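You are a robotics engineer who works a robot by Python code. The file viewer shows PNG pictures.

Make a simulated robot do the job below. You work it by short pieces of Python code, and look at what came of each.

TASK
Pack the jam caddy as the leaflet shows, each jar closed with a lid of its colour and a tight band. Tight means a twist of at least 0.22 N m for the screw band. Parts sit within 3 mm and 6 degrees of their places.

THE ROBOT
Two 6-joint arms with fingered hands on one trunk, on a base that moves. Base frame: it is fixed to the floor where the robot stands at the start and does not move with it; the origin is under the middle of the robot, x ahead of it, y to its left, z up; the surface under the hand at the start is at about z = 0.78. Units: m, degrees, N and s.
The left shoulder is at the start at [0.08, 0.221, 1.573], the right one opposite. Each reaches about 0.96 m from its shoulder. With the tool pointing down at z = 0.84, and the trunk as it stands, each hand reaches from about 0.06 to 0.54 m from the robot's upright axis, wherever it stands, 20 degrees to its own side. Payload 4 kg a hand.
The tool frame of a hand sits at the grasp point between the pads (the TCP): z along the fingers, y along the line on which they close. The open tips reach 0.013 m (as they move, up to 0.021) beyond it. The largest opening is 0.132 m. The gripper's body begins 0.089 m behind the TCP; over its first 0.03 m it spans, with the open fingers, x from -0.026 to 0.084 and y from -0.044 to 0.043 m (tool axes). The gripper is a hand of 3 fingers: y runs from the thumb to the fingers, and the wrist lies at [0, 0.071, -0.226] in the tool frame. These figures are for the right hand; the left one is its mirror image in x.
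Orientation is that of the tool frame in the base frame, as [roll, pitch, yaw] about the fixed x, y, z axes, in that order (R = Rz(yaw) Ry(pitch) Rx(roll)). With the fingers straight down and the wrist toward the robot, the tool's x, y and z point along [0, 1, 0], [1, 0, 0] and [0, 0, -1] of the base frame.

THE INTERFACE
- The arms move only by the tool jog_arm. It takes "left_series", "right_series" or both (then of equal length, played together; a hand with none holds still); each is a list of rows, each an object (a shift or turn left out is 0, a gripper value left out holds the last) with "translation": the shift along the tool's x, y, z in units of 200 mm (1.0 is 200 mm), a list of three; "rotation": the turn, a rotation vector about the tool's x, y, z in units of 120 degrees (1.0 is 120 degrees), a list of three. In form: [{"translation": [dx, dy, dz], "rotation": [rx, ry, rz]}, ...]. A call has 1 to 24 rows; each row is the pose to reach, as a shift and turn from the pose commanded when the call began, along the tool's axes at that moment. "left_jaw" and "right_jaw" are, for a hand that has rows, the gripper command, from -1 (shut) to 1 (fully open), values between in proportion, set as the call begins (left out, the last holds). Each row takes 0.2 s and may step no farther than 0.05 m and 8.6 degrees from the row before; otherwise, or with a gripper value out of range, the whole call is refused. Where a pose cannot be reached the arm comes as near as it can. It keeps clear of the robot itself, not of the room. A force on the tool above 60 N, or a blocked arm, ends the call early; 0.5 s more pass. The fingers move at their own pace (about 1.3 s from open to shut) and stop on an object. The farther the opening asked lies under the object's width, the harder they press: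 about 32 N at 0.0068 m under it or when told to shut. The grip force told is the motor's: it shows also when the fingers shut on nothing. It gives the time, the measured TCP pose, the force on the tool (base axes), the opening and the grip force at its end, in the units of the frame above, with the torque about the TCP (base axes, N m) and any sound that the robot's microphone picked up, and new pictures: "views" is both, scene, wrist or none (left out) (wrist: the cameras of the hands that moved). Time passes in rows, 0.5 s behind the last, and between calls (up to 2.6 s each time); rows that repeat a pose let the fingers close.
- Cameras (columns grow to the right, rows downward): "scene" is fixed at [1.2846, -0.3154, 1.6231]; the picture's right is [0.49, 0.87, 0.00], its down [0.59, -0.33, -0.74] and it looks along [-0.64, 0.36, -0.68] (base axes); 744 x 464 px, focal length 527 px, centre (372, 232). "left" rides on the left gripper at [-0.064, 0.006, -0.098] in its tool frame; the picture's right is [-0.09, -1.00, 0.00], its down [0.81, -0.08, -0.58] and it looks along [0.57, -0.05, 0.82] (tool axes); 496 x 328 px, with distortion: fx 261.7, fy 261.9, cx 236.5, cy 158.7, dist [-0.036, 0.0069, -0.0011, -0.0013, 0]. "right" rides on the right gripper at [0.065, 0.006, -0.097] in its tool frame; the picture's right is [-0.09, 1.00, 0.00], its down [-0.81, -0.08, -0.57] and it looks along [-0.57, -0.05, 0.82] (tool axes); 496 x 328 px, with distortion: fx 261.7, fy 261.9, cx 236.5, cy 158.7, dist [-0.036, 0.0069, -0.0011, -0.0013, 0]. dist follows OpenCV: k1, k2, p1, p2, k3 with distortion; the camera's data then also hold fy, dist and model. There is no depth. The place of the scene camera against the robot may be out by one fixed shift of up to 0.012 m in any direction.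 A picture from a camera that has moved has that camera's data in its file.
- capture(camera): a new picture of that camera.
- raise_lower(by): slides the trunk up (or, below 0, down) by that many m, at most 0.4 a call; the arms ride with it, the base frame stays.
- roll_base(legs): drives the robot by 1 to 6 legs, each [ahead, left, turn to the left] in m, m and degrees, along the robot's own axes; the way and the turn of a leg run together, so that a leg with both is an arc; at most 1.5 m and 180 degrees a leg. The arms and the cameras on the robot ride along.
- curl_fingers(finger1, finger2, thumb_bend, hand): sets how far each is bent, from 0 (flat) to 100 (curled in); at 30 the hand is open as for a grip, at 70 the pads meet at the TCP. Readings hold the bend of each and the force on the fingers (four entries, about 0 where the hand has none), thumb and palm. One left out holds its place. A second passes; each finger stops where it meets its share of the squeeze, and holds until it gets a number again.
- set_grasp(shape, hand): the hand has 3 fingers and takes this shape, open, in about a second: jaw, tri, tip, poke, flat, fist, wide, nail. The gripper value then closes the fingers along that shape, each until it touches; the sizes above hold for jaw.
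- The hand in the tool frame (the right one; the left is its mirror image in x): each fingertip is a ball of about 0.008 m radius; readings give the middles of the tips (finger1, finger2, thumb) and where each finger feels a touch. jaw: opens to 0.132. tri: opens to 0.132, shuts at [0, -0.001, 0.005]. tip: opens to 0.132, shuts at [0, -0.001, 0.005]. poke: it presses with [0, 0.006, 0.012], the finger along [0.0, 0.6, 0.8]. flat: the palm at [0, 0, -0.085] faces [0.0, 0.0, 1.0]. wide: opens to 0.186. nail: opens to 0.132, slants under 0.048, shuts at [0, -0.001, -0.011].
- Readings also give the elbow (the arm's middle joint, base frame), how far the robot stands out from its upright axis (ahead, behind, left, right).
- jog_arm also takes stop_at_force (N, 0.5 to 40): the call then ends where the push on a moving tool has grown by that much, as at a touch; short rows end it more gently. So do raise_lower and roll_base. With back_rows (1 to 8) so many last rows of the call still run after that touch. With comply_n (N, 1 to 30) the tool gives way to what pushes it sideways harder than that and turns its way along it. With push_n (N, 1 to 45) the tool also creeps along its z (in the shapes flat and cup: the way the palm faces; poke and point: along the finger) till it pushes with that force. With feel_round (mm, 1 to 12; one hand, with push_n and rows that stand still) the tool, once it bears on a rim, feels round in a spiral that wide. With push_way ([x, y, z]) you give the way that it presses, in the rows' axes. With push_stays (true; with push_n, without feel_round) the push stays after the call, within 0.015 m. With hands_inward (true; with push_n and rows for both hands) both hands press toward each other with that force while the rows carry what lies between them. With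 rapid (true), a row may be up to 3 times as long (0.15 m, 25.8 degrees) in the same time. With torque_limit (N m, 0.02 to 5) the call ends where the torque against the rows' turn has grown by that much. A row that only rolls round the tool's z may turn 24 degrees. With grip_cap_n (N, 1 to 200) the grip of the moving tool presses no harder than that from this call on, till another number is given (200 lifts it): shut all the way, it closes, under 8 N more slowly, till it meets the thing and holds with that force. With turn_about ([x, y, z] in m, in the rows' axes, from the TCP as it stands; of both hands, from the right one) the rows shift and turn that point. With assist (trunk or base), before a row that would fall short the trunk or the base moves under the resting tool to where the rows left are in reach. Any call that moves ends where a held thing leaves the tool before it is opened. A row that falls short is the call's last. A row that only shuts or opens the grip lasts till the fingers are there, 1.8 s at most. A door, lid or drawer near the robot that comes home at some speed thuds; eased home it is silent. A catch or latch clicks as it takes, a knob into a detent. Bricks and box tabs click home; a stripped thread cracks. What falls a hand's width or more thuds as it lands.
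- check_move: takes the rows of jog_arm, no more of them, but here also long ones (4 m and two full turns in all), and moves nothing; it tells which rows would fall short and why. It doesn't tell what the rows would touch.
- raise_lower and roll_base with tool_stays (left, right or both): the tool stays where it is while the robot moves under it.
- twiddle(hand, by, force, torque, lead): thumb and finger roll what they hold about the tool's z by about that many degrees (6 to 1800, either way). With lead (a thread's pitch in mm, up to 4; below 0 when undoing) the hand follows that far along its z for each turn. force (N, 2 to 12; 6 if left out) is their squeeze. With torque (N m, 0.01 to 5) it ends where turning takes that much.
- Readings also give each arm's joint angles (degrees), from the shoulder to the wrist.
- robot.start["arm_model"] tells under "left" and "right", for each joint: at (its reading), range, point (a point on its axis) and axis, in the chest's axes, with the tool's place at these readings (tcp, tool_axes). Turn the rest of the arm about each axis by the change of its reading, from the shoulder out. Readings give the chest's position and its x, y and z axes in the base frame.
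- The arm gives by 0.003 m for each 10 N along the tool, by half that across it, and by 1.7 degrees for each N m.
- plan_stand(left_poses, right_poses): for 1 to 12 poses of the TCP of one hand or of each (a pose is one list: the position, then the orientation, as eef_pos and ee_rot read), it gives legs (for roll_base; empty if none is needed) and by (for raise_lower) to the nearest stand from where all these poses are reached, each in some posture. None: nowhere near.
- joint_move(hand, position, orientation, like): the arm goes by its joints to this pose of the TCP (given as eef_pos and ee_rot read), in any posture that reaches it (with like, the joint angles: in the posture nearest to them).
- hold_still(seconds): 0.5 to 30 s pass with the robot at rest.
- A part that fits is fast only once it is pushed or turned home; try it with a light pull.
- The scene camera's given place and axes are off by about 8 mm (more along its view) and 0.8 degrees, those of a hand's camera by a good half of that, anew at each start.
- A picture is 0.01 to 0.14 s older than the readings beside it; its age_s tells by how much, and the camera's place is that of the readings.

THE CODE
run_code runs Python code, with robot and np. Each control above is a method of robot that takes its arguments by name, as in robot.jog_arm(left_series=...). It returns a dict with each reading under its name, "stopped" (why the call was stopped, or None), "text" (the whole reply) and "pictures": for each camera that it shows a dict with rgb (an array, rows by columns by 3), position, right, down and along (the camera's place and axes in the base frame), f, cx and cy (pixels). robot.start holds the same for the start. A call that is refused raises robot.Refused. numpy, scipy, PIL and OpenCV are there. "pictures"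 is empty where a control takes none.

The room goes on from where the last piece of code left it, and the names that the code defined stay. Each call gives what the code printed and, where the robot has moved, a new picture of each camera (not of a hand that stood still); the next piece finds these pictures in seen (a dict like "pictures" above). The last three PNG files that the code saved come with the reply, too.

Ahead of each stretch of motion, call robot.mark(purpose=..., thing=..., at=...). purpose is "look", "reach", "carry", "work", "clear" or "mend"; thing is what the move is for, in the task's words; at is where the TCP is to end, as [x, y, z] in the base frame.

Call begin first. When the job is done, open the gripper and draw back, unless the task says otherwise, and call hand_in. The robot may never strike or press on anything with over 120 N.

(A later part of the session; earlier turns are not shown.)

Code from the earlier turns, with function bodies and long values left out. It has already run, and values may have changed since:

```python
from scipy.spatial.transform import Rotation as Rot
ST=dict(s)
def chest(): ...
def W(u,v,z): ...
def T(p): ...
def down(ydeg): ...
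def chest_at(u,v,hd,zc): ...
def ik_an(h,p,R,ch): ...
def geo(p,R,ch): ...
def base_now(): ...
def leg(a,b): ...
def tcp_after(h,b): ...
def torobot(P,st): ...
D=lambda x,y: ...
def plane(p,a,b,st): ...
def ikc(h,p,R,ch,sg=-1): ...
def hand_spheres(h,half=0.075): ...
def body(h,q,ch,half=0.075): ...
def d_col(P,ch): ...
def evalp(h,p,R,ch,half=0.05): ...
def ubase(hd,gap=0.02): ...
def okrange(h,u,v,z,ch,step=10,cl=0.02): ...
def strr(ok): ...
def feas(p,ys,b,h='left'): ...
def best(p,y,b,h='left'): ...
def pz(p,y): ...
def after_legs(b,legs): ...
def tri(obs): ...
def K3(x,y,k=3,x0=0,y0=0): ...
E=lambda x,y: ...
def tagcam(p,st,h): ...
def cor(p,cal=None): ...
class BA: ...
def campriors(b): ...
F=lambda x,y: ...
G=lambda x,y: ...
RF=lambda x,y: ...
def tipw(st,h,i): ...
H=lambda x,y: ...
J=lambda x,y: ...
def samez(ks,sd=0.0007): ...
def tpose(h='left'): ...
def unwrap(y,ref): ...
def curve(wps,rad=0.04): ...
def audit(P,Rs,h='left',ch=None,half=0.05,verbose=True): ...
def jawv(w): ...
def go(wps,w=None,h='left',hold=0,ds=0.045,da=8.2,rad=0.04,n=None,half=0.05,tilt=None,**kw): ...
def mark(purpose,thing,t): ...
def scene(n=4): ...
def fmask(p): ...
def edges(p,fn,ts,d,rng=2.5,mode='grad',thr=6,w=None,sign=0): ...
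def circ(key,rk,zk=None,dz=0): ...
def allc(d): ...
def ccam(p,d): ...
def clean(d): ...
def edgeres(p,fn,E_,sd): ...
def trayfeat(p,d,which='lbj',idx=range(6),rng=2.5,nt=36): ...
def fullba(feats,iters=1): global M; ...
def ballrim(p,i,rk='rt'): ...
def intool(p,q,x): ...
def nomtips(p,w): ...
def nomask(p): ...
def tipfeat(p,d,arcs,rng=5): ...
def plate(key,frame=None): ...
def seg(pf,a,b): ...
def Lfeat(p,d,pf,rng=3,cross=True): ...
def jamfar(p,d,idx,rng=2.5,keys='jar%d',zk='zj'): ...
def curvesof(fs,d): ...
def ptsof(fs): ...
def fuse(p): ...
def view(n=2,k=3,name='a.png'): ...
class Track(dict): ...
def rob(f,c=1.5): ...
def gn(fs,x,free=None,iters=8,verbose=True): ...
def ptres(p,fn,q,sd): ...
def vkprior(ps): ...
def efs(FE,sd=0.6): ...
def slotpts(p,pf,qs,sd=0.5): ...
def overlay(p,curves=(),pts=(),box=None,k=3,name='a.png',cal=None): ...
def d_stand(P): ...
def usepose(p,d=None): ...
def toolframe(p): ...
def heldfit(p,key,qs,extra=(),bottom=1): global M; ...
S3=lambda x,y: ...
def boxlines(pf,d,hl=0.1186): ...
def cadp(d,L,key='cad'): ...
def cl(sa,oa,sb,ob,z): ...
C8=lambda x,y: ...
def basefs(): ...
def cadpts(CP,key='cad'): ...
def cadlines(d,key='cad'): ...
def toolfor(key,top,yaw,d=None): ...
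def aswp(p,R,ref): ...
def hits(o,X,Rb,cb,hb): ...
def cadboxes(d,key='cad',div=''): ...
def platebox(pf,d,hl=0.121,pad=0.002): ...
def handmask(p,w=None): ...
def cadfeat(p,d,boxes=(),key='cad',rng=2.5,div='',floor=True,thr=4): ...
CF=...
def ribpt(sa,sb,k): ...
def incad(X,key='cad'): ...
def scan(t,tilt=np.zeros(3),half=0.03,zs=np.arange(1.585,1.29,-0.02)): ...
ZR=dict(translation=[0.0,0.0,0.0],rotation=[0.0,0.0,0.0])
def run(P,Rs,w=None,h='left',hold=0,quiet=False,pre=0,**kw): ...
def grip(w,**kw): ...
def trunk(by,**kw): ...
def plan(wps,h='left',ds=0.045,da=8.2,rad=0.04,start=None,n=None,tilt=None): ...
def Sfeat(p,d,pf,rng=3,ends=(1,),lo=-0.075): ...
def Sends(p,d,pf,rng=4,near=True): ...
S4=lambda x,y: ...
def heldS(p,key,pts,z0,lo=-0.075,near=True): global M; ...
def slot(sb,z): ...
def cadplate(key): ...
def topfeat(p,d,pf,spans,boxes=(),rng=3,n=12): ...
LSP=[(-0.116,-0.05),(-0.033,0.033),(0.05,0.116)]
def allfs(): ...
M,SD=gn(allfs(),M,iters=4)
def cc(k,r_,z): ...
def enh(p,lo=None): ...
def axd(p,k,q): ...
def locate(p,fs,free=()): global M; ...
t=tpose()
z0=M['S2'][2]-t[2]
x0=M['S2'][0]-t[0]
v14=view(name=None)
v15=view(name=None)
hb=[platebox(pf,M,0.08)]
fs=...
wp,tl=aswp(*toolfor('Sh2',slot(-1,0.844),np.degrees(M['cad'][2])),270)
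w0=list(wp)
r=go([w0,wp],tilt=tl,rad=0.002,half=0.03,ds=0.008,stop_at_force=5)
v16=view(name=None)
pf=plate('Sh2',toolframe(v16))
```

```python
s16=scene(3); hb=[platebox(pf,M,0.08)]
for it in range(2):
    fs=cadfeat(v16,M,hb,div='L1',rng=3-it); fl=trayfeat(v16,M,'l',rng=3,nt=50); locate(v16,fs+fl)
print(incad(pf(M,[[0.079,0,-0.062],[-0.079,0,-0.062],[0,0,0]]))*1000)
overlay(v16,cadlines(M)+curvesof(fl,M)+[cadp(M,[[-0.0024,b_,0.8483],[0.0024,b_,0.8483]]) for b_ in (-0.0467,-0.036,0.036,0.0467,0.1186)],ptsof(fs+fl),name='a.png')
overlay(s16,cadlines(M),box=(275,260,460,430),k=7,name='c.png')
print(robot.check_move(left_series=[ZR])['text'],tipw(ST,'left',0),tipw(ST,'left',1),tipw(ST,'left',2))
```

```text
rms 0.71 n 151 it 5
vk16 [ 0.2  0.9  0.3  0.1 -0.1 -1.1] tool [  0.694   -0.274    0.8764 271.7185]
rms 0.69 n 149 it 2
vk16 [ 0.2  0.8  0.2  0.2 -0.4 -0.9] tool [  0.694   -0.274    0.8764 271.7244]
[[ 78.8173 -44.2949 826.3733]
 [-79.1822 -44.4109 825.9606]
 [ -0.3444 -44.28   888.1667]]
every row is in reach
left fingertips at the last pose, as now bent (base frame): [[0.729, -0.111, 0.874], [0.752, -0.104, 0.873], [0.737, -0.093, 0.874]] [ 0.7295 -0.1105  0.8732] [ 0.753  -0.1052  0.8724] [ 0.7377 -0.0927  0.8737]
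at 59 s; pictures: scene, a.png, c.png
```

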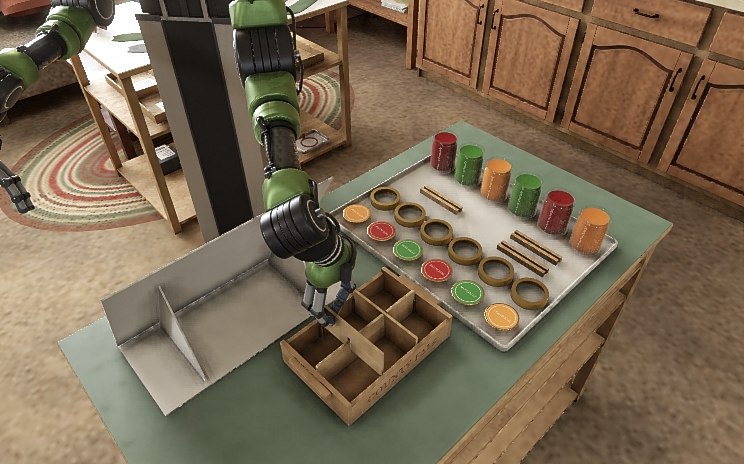

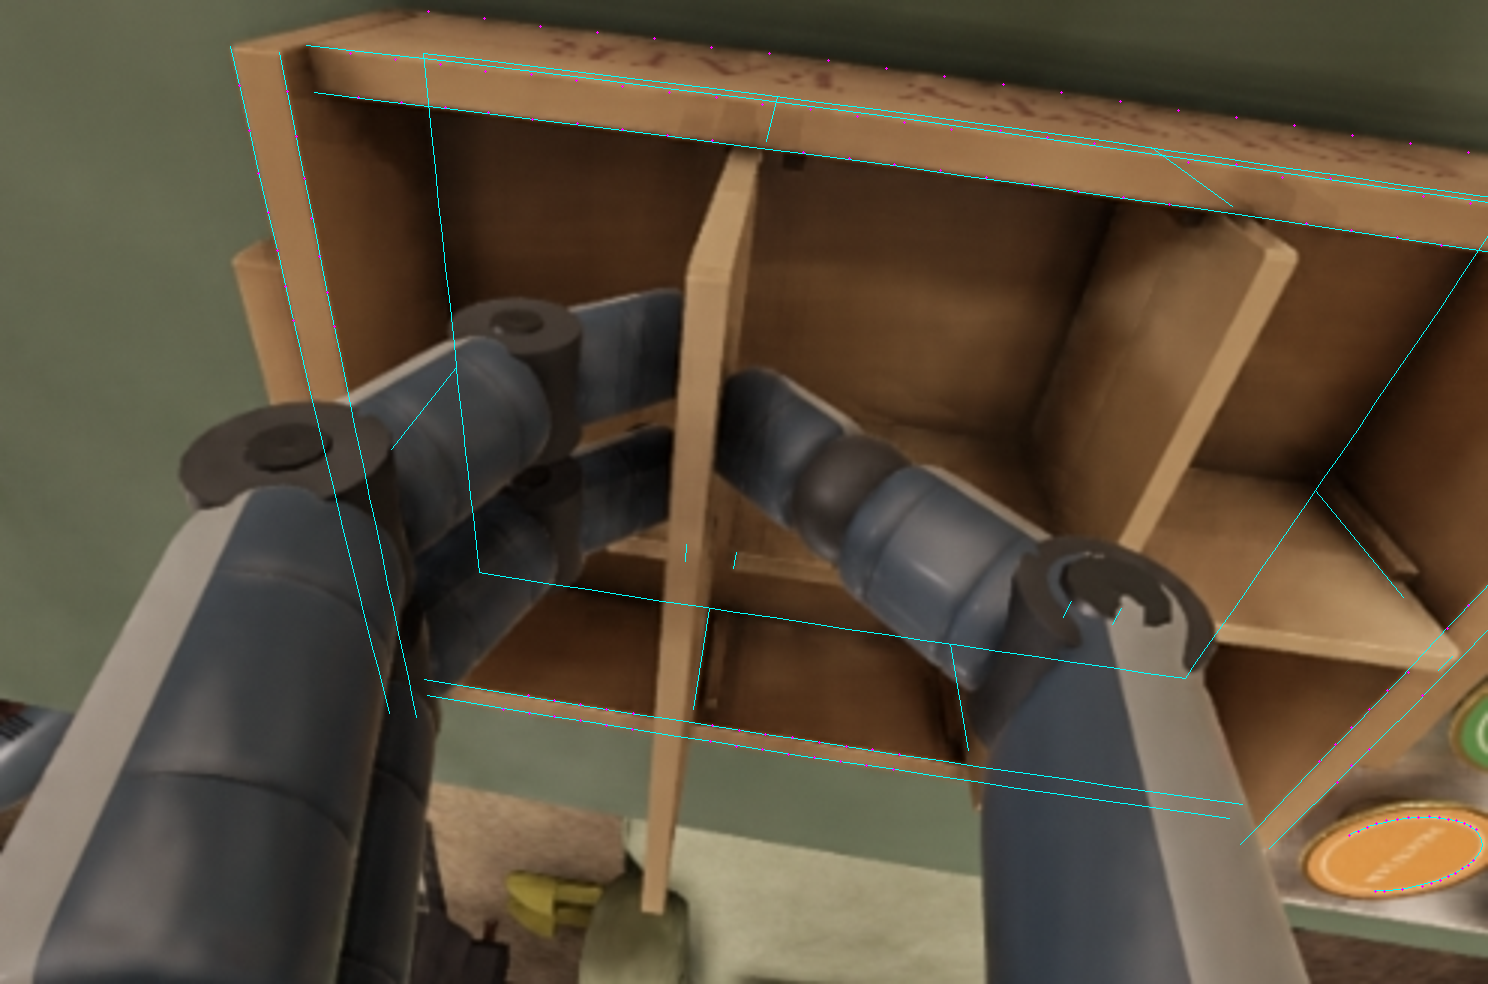

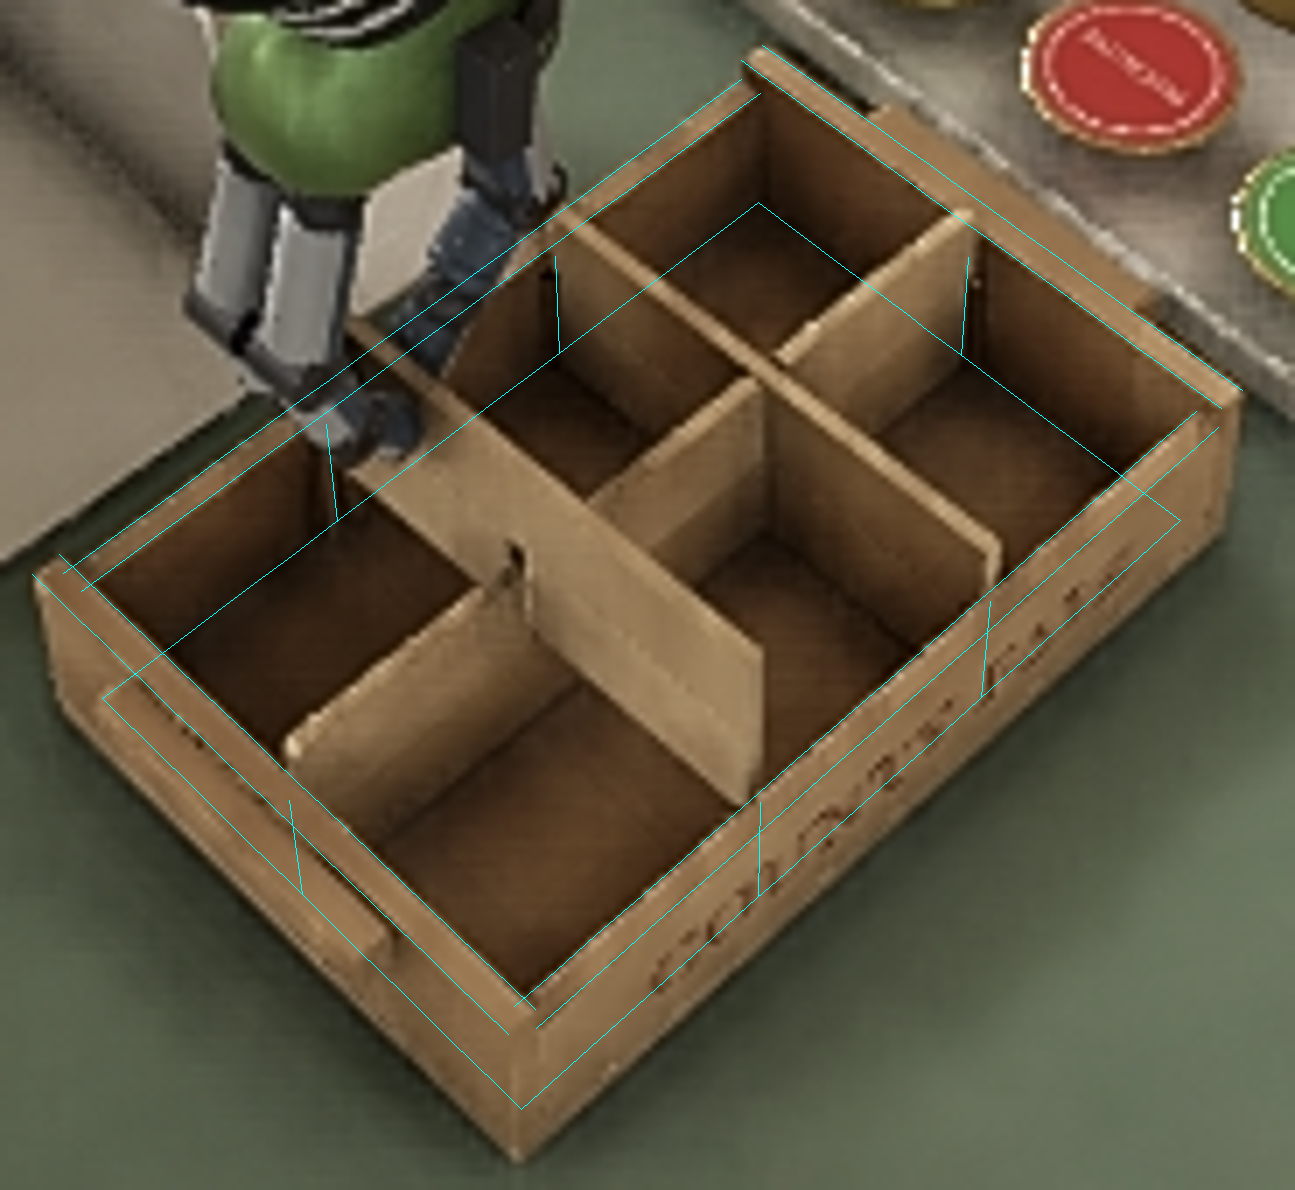

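```python
wp,tl=aswp(*toolfor('Sh2',slot(-1,0.844),np.degrees(M['cad'][2])),270)
mark('mend','short divider',wp)
t=tpose(); w0=list(wp); w0[2]=t[2]+0.002
P,Rs=plan([w0],tilt=tl,n=2); P2,Rs2=plan([wp],tilt=tl,ds=0.008,start=(P[-1],Rs[-1]))
P=np.r_[P,P2]; Rs=np.r_[Rs,Rs2]; assert audit(P,Rs,half=0.03)
r=run(P,Rs,stop_at_force=5)
v17=view(name=None); handmask(v17); pf=plate('Sh2',toolframe(v17))
print(incad(pf(M,[[0.079,0,-0.062],[-0.079,0,-0.062],[0,0,0]]))*1000)
overlay(v17,cadlines(M)+boxlines(pf,M,0.0783),name='a.png')
```

```text
audit n=10 stretch 0.703 jointmargin 19 bend>=86 stand 0.033 column 0.152 jump 3 ok
left T [ 0.694  -0.2723  0.8595] z [ 0.026 -0.109 -0.994] yaw -88.2 F [-3.2, -0.9, 3.1] M [0.06, -0.2, 0.03] w 0.003 g 31.9 q [20.4, 23.5, 0.0, 51.1, -28.9, -92.6, -54.6]
t 61.3 stopped: stopped in row 7 (left hand): the force on the tool changed by as much as was asked; the commanded pose now lies on the row's line, as far along as the tool got []
   err mm [-0.2 -1.3 27.1] chest z 1.5477
view 17
[[ 79.3714 -42.2325 809.5666]
 [-78.6248 -42.4345 808.4919]
 [ -0.0485 -42.263  871.0278]]
at 61 s; pictures: scene, left, a.png
```

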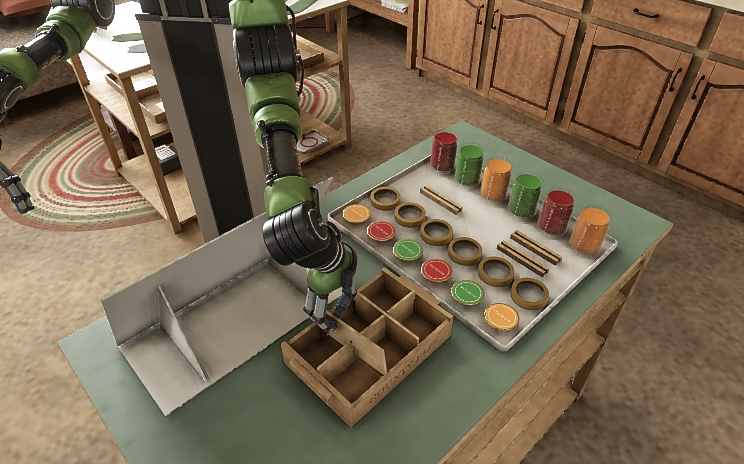

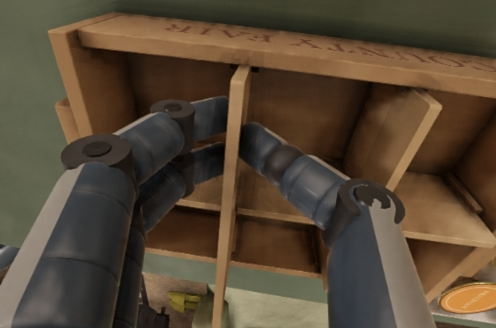

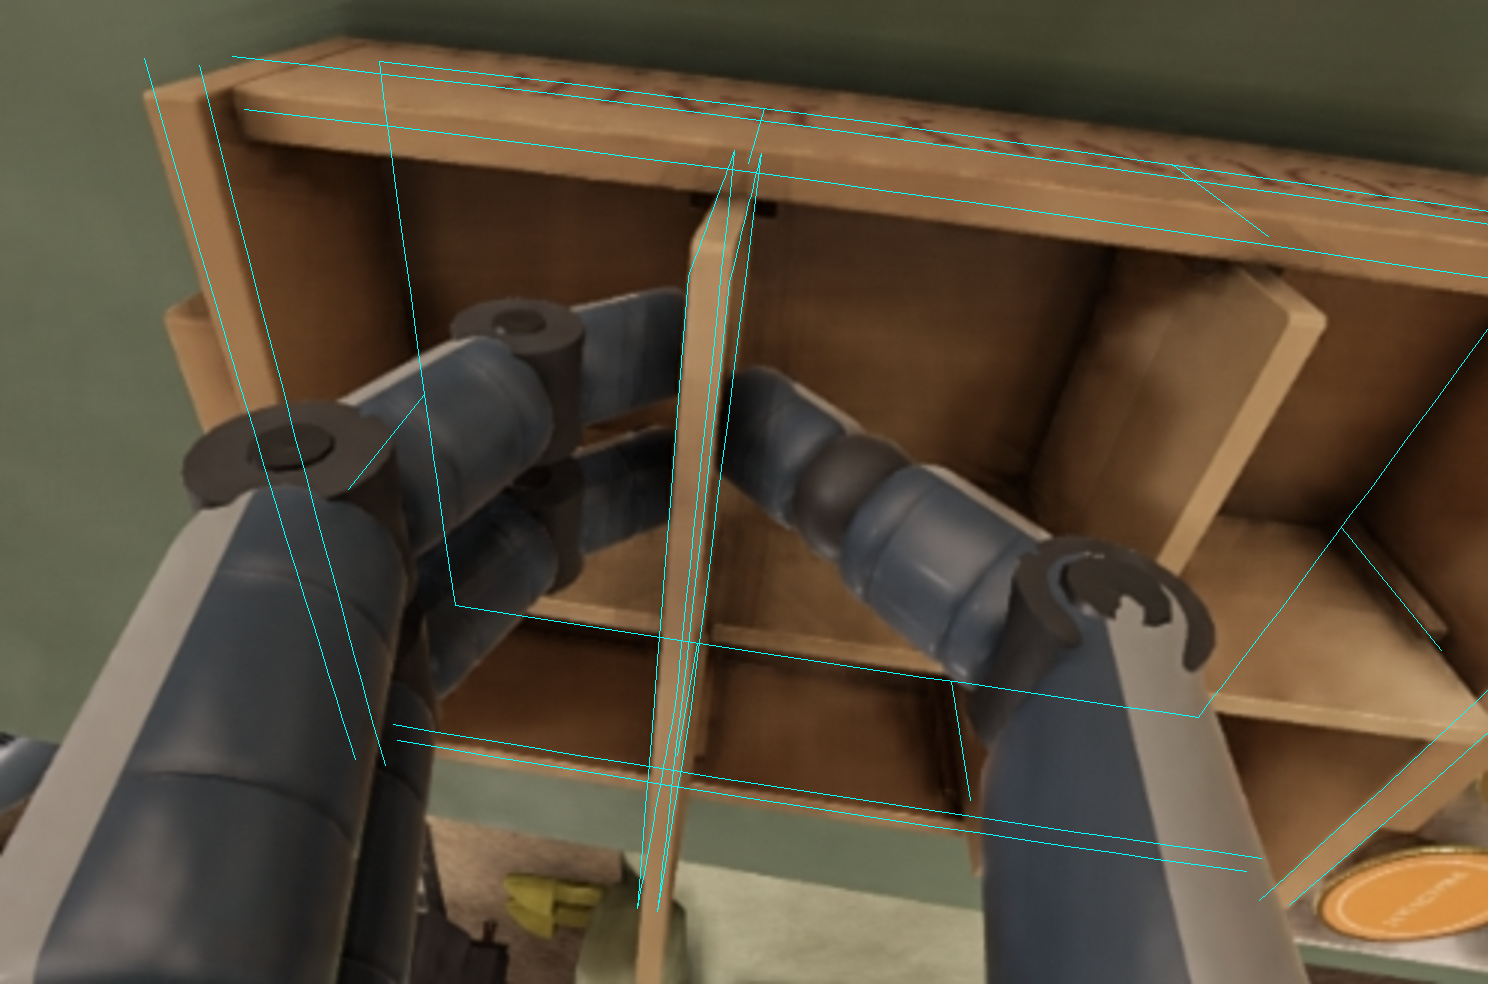

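```python
s17=scene(5)
overlay(s17,[],box=(300,300,420,425),k=11,name='c.png'); overlay(enh(v17),[],box=(195,180,275,328),k=9,name='a.png'); overlay(enh(v16),[],box=(195,160,275,308),k=9,name='b.png')
```

```text
at 61 s; pictures: c.png, a.png, b.png
```

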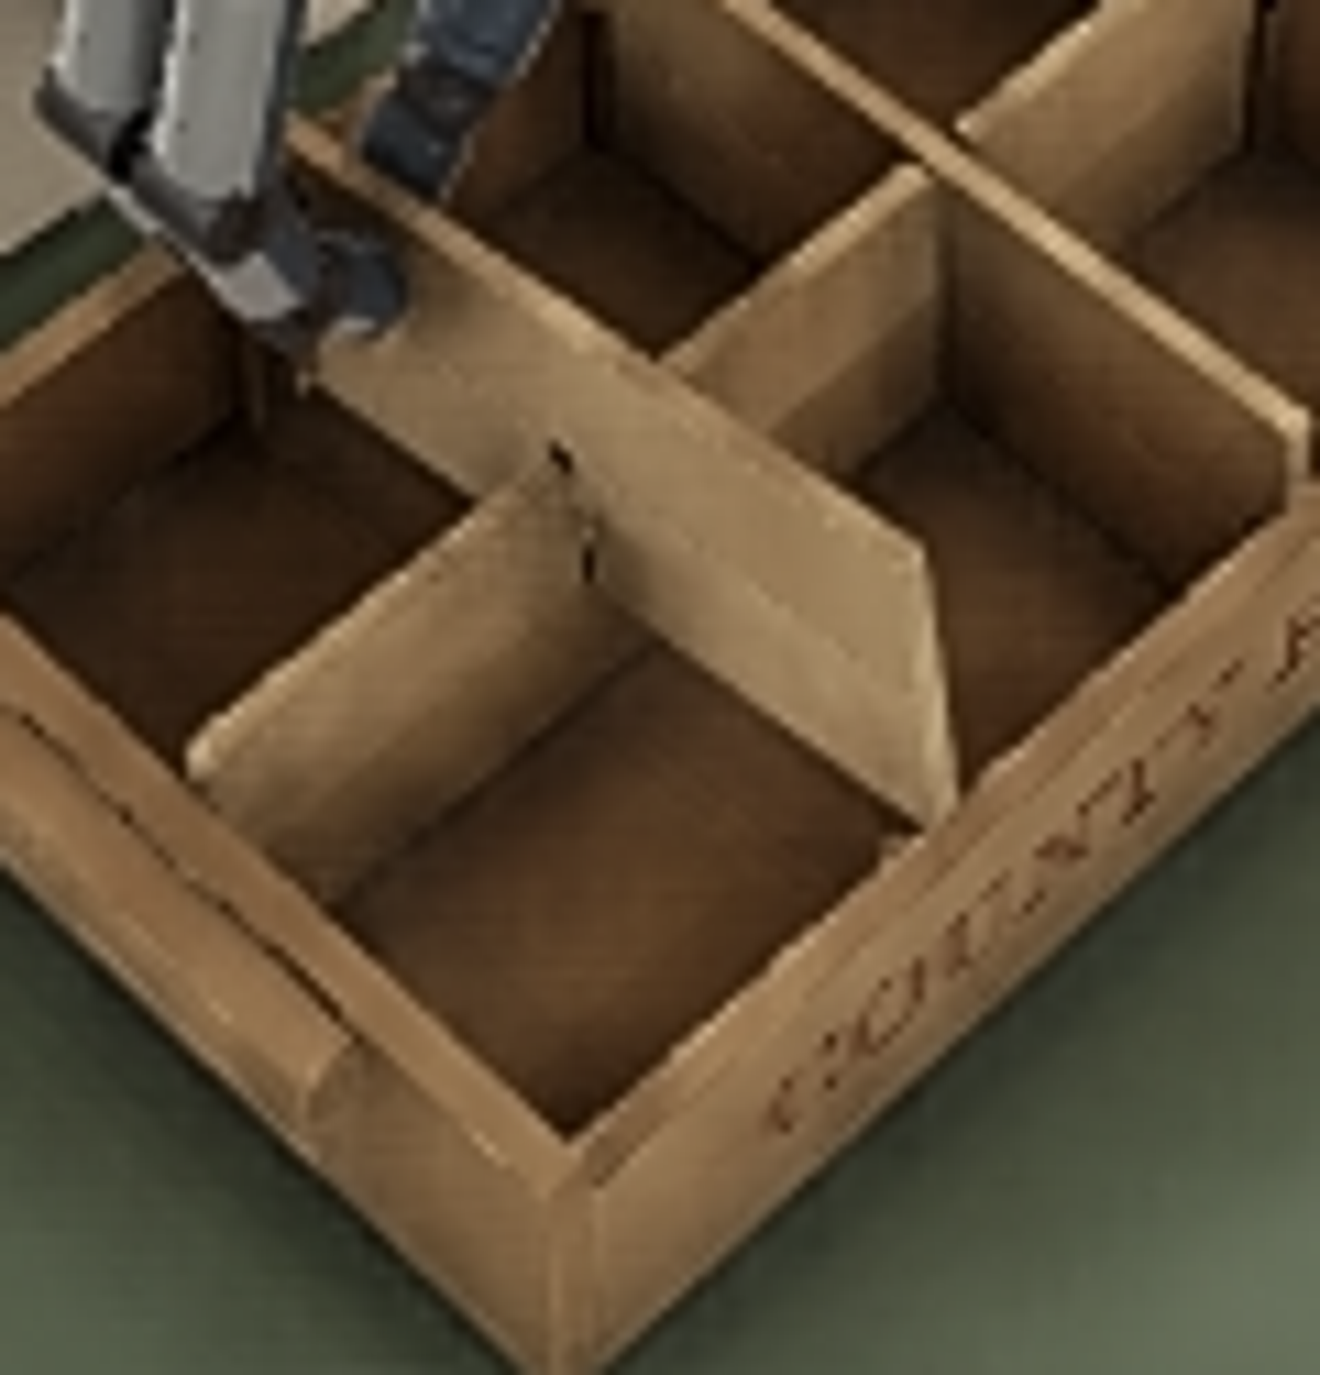

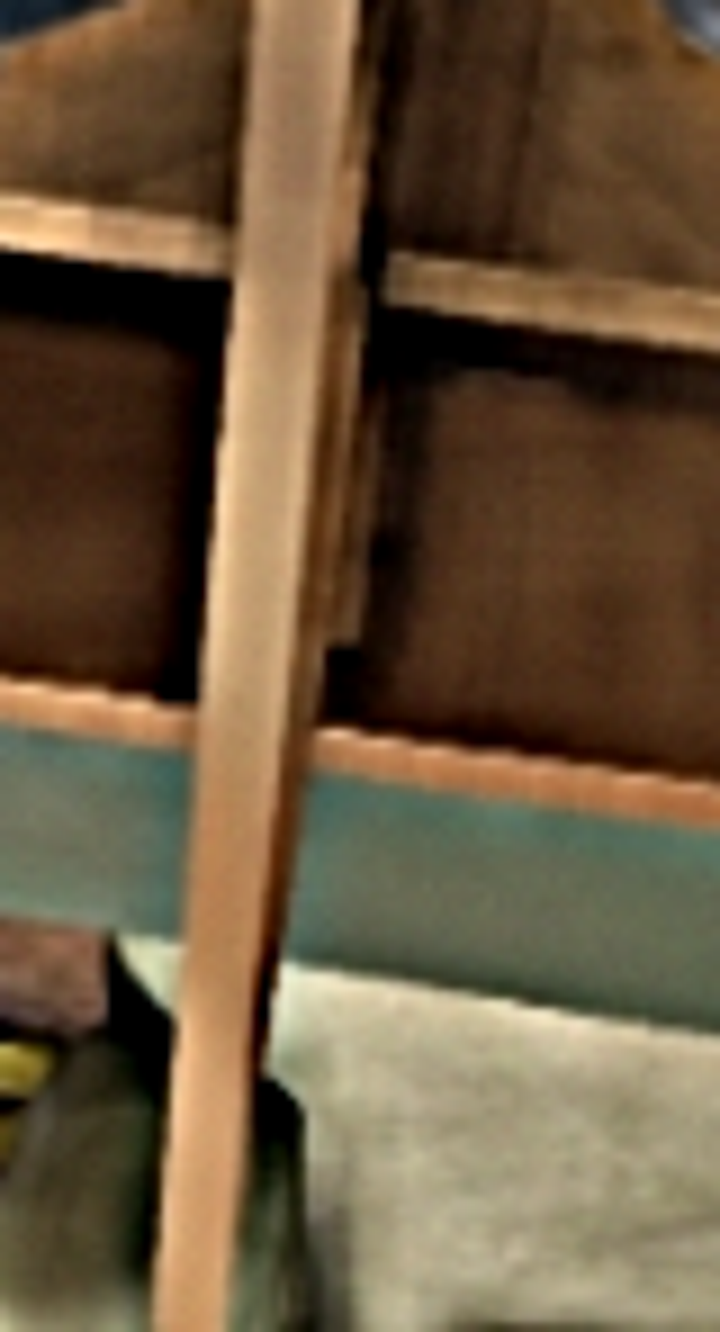

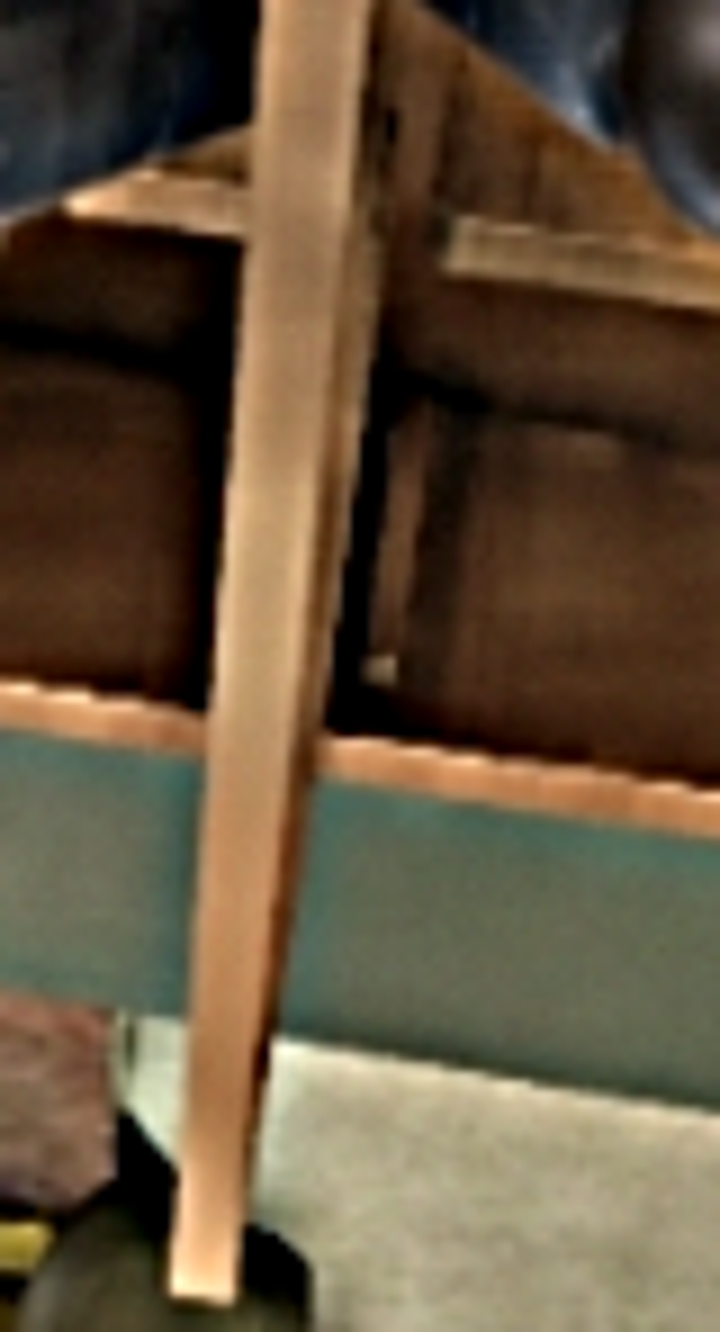

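```python
M['cad2']=M['cad']+[0.0045,0,0]; M['Sh3']=M['Sh2']+[0,0,0.007,0,-0.14,0]
pf=plate('Sh3',toolframe(v17)); S11=lambda x,y:np.array(K3(x,y,11,300,300))
def handboxes(tp,tR):
    return [(tR,tp+tR@[0,0,-0.045],np.array([0.03,0.07,0.062])),(tR,tp+tR@[-0.02,0.03,-0.19],np.array([0.08,0.11,0.11]))]
ex=[ptres(v17,lambda d:pf(d,[-0.0783,0,0]),np.array(K3(712,247)),0.7),ptres(s17,lambda d:pf(d,[0.0783,0,0]),S11(915,543),0.6),ptres(s17,lambda d:pf(d,[-0.0783,0,0]),S11(285,123),1.5),
    ptres(v17,lambda d:cadp(d,cl(-1,1,-1,1,'ze')(d),'cad2'),np.array(K3(144,93)),0.7),lambda d:(d['Sh3'][3:4]-0.107)/0.02,
    lambda d:((np.array([-d['Sh3'][0],0,-0.005-d['Sh3'][2]])@Rot.from_rotvec(d['Sh3'][3:]).as_matrix()-np.array([-d['Sh2'][0],0,-0.005-d['Sh2'][2]])@Rot.from_rotvec(d['Sh2'][3:]).as_matrix())[[0,2]])/0.001]
for it in range(3):
    hb=[platebox(pf,M,0.08)]
    f1=cadfeat(v17,M,hb,key='cad2',div='L1',rng=4-it); f2=cadfeat(s17,M,hb+handboxes(v17['tp'],v17['tR']),key='cad2',div='L1',rng=2); f3=Sfeat(v17,M,pf,3,ends=()) if it else []
    fl=trayfeat(v17,M,'l',rng=3,nt=50)
    fn=seg(pf,lambda d:[0.01,-0.0024,-0.062],lambda d:[0.07,-0.0024,-0.062]); f4=[(fn,edges(s17,fn,np.linspace(0,1,12),M,2,'grad',4))] if it else []
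    M,sd=gn(ex+vkprior([v17])+efs([(v17,f1+f3+fl),(s17,f2+f4)]),M,free=['cad2','Sh3','vk17'])
print(M['cad'],M['cad2'],M['vk17']); print(M['Sh3'][:3]*1000,np.degrees(M['Sh3'][3:]),sd['Sh3'])
print(incad(pf(M,[[0.079,0,-0.062],[0,0,-0.062],[-0.079,0,-0.062],[0,0,-0.031],[0.079,0,0],[-0.079,0,0]]),'cad2')*1000)
overlay(v17,cadlines(M,'cad2')+boxlines(pf,M,0.0783),ptsof(f1+f3),name='a.png'); overlay(s17,cadlines(M,'cad2')+boxlines(pf,M,0.0783),box=(300,300,420,425),k=11,name='c.png')
```

```text
code23:31: RuntimeWarning: invalid value encountered in cast
  s2=so[10:-10]; i=g.argmax(1); m=fmask(p); qi=np.round(q).astype(int)
rms 0.71 n 299 it 5
rms 0.70 n 343 it 4
rms 0.59 n 351 it 3
[ 0.7428 -0.2293  0.0277] [ 0.7457 -0.2297  0.0389] [-0.0005  0.0003 -0.0002  0.0003  0.     -0.0003]
[47.0609 -1.8184 18.0948] [ 5.6506 -8.0394  0.54  ] [0.0003 0.0001 0.0006 0.0089 0.0106 0.0012]
[[ 81.2169 -39.6944 829.5014]
 [  3.2414 -40.5552 816.8492]
 [-74.7341 -41.416  804.1971]
 [ -1.7264 -40.2843 847.4474]
 [ 71.2813 -39.1527 890.6977]
 [-84.6697 -40.8742 865.3934]]
at 61 s; pictures: a.png, c.png
```

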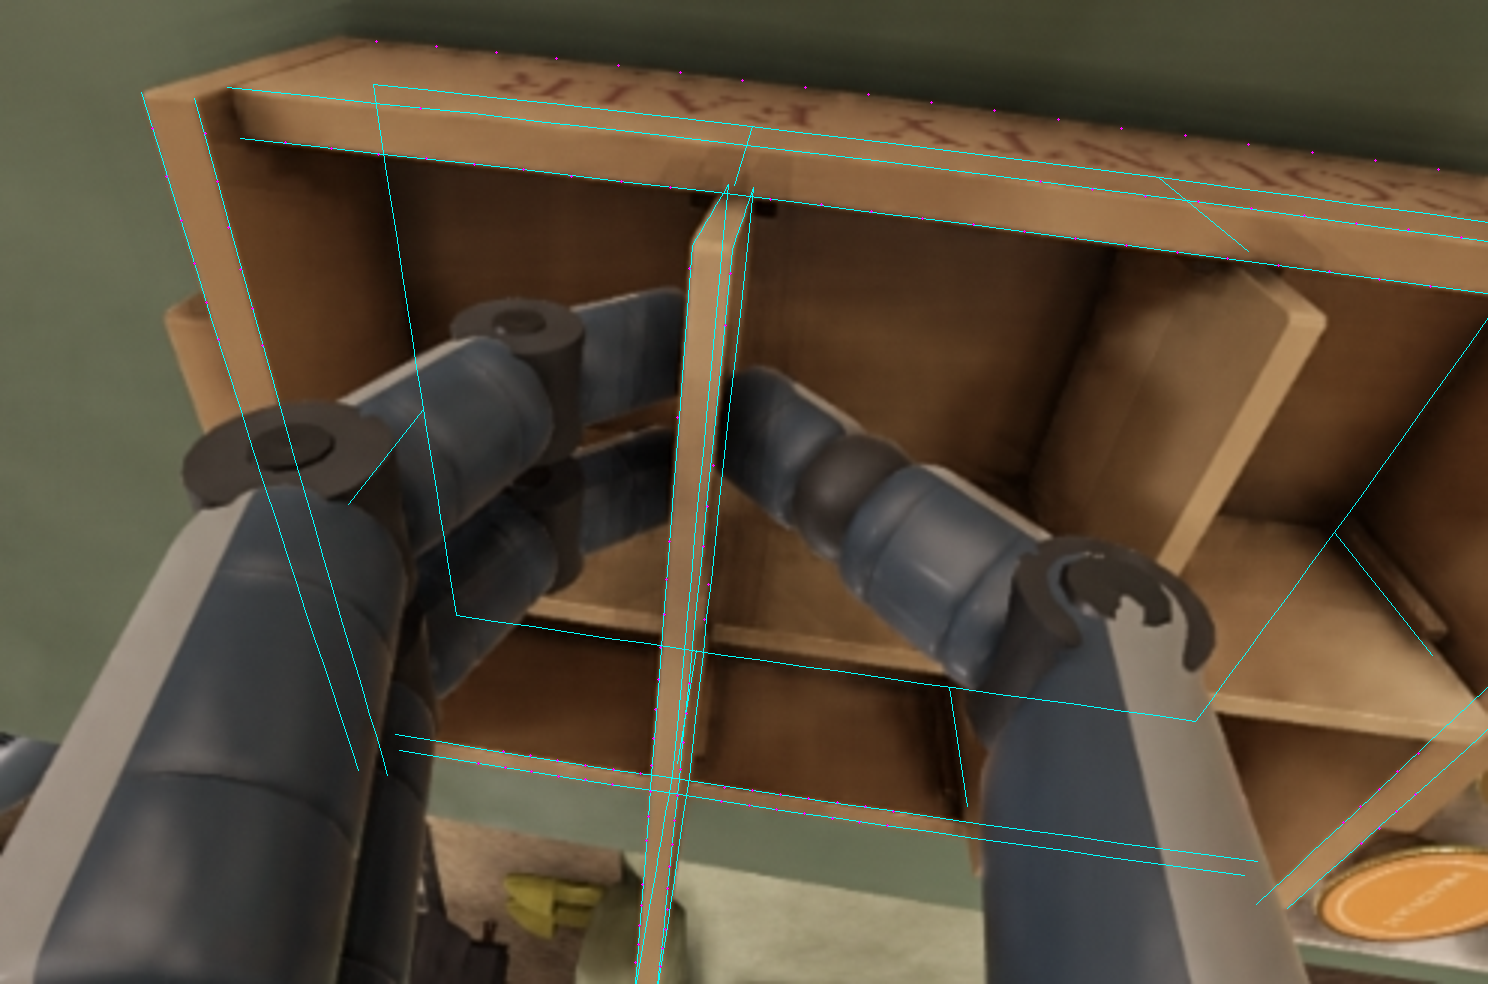

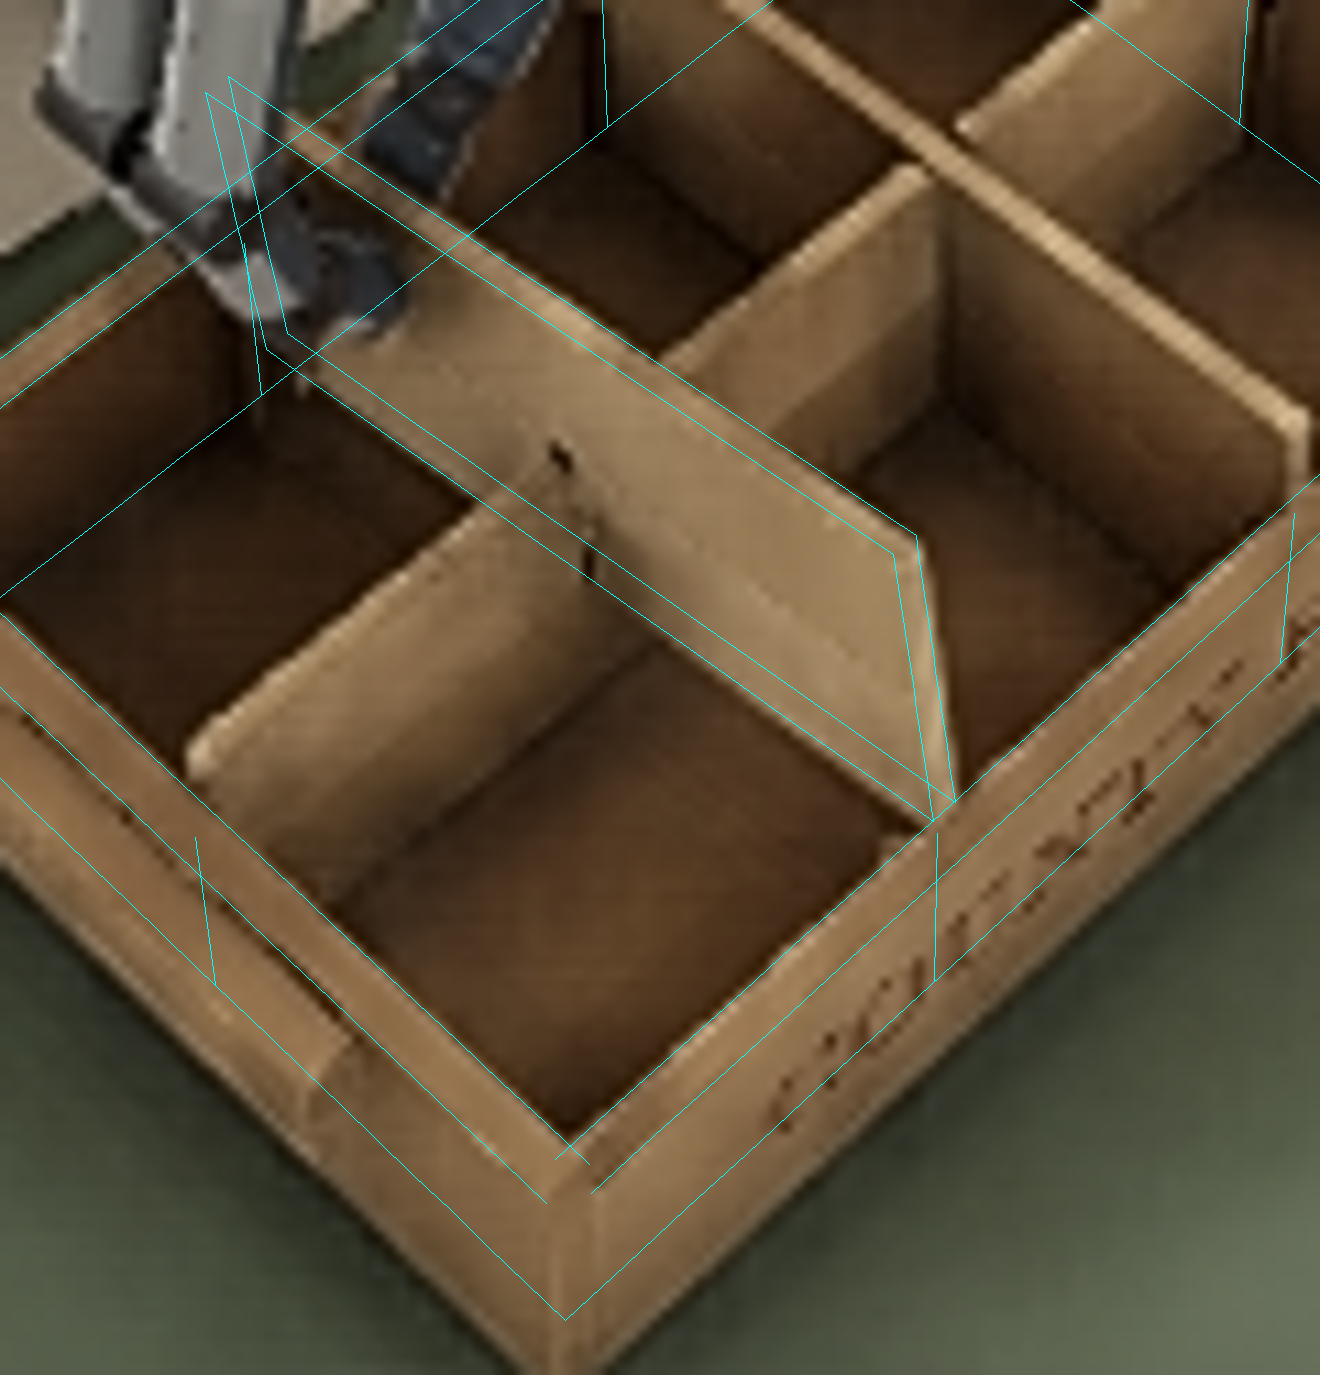

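```python
usepose(v17)
M['cad0']=M['cad'].copy()
def slot2(sb,z,a=0): return T(cadp(M,[a,sb*0.0413,z],'cad2')[0])
wp,tl=aswp(*toolfor('Sh3',slot2(-1,0.895,-0.0003),np.degrees(M['cad2'][2])),270); print(wp,np.degrees(tl))
wq,tq=aswp(*toolfor('Sh3',slot2(-1,0.846,-0.0003),np.degrees(M['cad2'][2])),270)
print(' '*0+''.join('%4d'%(z*100) for z in np.arange(1.585,1.29,-0.02)));print(scan(wp,tl));print(scan(wq,tq))
for w_ in (wp,wq): print(ikc('left',W(*w_[:3]),down(w_[3])@Rot.from_rotvec(tl).as_matrix(),chest()))
```

```text
[np.float64(0.6978706746220091), np.float64(-0.2721117066111941), np.float64(0.8835400943274537), np.float64(272.08831101465194)] [-5.6606 -8.0323  0.3978]
 158 156 154 152 150 148 146 144 142 140 138 136 134 132 130
  .  71  71  67  55  43  31   .   .   .   .   .   .   .   . 
  .   .   .  57  39  26  13   0 -11   .   .   .   .   .   . 
(array([ 22.5218,  31.4521,   0.    ,  41.6307, -26.0728, -96.8934, -61.2184]), np.float64(0.6972779292805659))
(array([ 22.5202,  42.2258,   0.    ,  12.7232, -26.2504, -80.5918, -53.2462]), np.float64(0.7288856497086612))
at 61 s; pictures: none, as the robot has not moved
```

```python
mark('mend','short divider',wq)
r=go([wp],tilt=tl,n=5,hold=1,half=0.03)
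v18=view(name=None); handmask(v18); s18=scene(5)
def fit3(p,sp,key,ck):
    global M
    pf=plate(key,toolframe(p)); x0=M[key].copy()
    for it in range(3):
        hb=[platebox(pf,M,0.08)]
        f1=cadfeat(p,M,hb,key=ck,div='L1',rng=4-it); f2=cadfeat(sp,M,hb+handboxes(p['tp'],p['tR']),key=ck,div='L1',rng=2); f3=Sfeat(p,M,pf,3,ends=())+Sends(p,M,pf)[1:]
        fl=trayfeat(p,M,'l',rng=3,nt=50); f4=[]
        for a,b in [([0.012,-0.0024,-0.062],[0.07,-0.0024,-0.062]),([0.0,0.0024,0],[0.07,0.0024,0]),([0.079,0.0024,-0.005],[0.079,0.0024,-0.055])]:
            fn=seg(pf,lambda d,a=a:a,lambda d,b=b:b); f4.append((fn,edges(sp,fn,np.linspace(0,1,12),M,2,'grad',4)))
        M,sd=gn([lambda d:(d[key]-x0)/[0.002,0.002,0.003,0.01,0.03,0.02]]+vkprior([p])+efs([(p,f1+f3+fl),(sp,f2+f4)]),M,free=[ck,key,p['vk']],verbose=it==2)
    print(M[ck],M[p['vk']]); print(M[key][:3]*1000,np.degrees(M[key][3:]),sd[key])
    print(incad(pf(M,[[0.079,0,-0.062],[0,0,-0.062],[-0.079,0,-0.062],[0.079,0,0],[-0.079,0,0]]),ck)*1000)
    overlay(p,cadlines(M,ck)+boxlines(pf,M,0.0783),ptsof(f1+f3),name='a.png'); overlay(sp,cadlines(M,ck)+boxlines(pf,M,0.0783),box=(300,300,420,425),k=9,name='c.png')
fit3(v18,s18,'Sh3','cad2')
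overlay(enh(v18),[],box=(195,30,275,308),k=6,name='b.png')
```

```text
audit n=5 stretch 0.697 jointmargin 18 bend>=92 stand 0.046 column 0.154 jump 2 ok
left T [ 0.6987 -0.2709  0.8844] z [-0.145 -0.106 -0.984] yaw -87.8 F [-0.2, -0.4, 0.5] M [0.04, -0.08, -0.03] w 0.003 g 32.1 q [22.7, 30.5, 0.0, 43.7, -26.0, -97.9, -61.9]
t 62.8 stopped: None []
   err mm [0.8 1.2 0.9] chest z 1.5478
view 18
rms 0.60 n 390 it 3
[ 0.7454 -0.2296  0.038 ] [-0.      0.0001  0.0004  0.0001 -0.0013 -0.0001]
[47.7165 -1.1385 14.9822] [ 5.29   -6.4797  0.8242] [0.0002 0.0001 0.0005 0.0058 0.0077 0.0012]
[[ 77.3058 -39.6175 827.2079]
 [ -1.647  -40.0181 829.9107]
 [-80.5997 -40.4186 832.6134]
 [ 79.4245 -39.1402 889.1699]
 [-78.481  -39.9412 894.5754]]
at 63 s; pictures: scene, left, a.png, c.png, b.png
```

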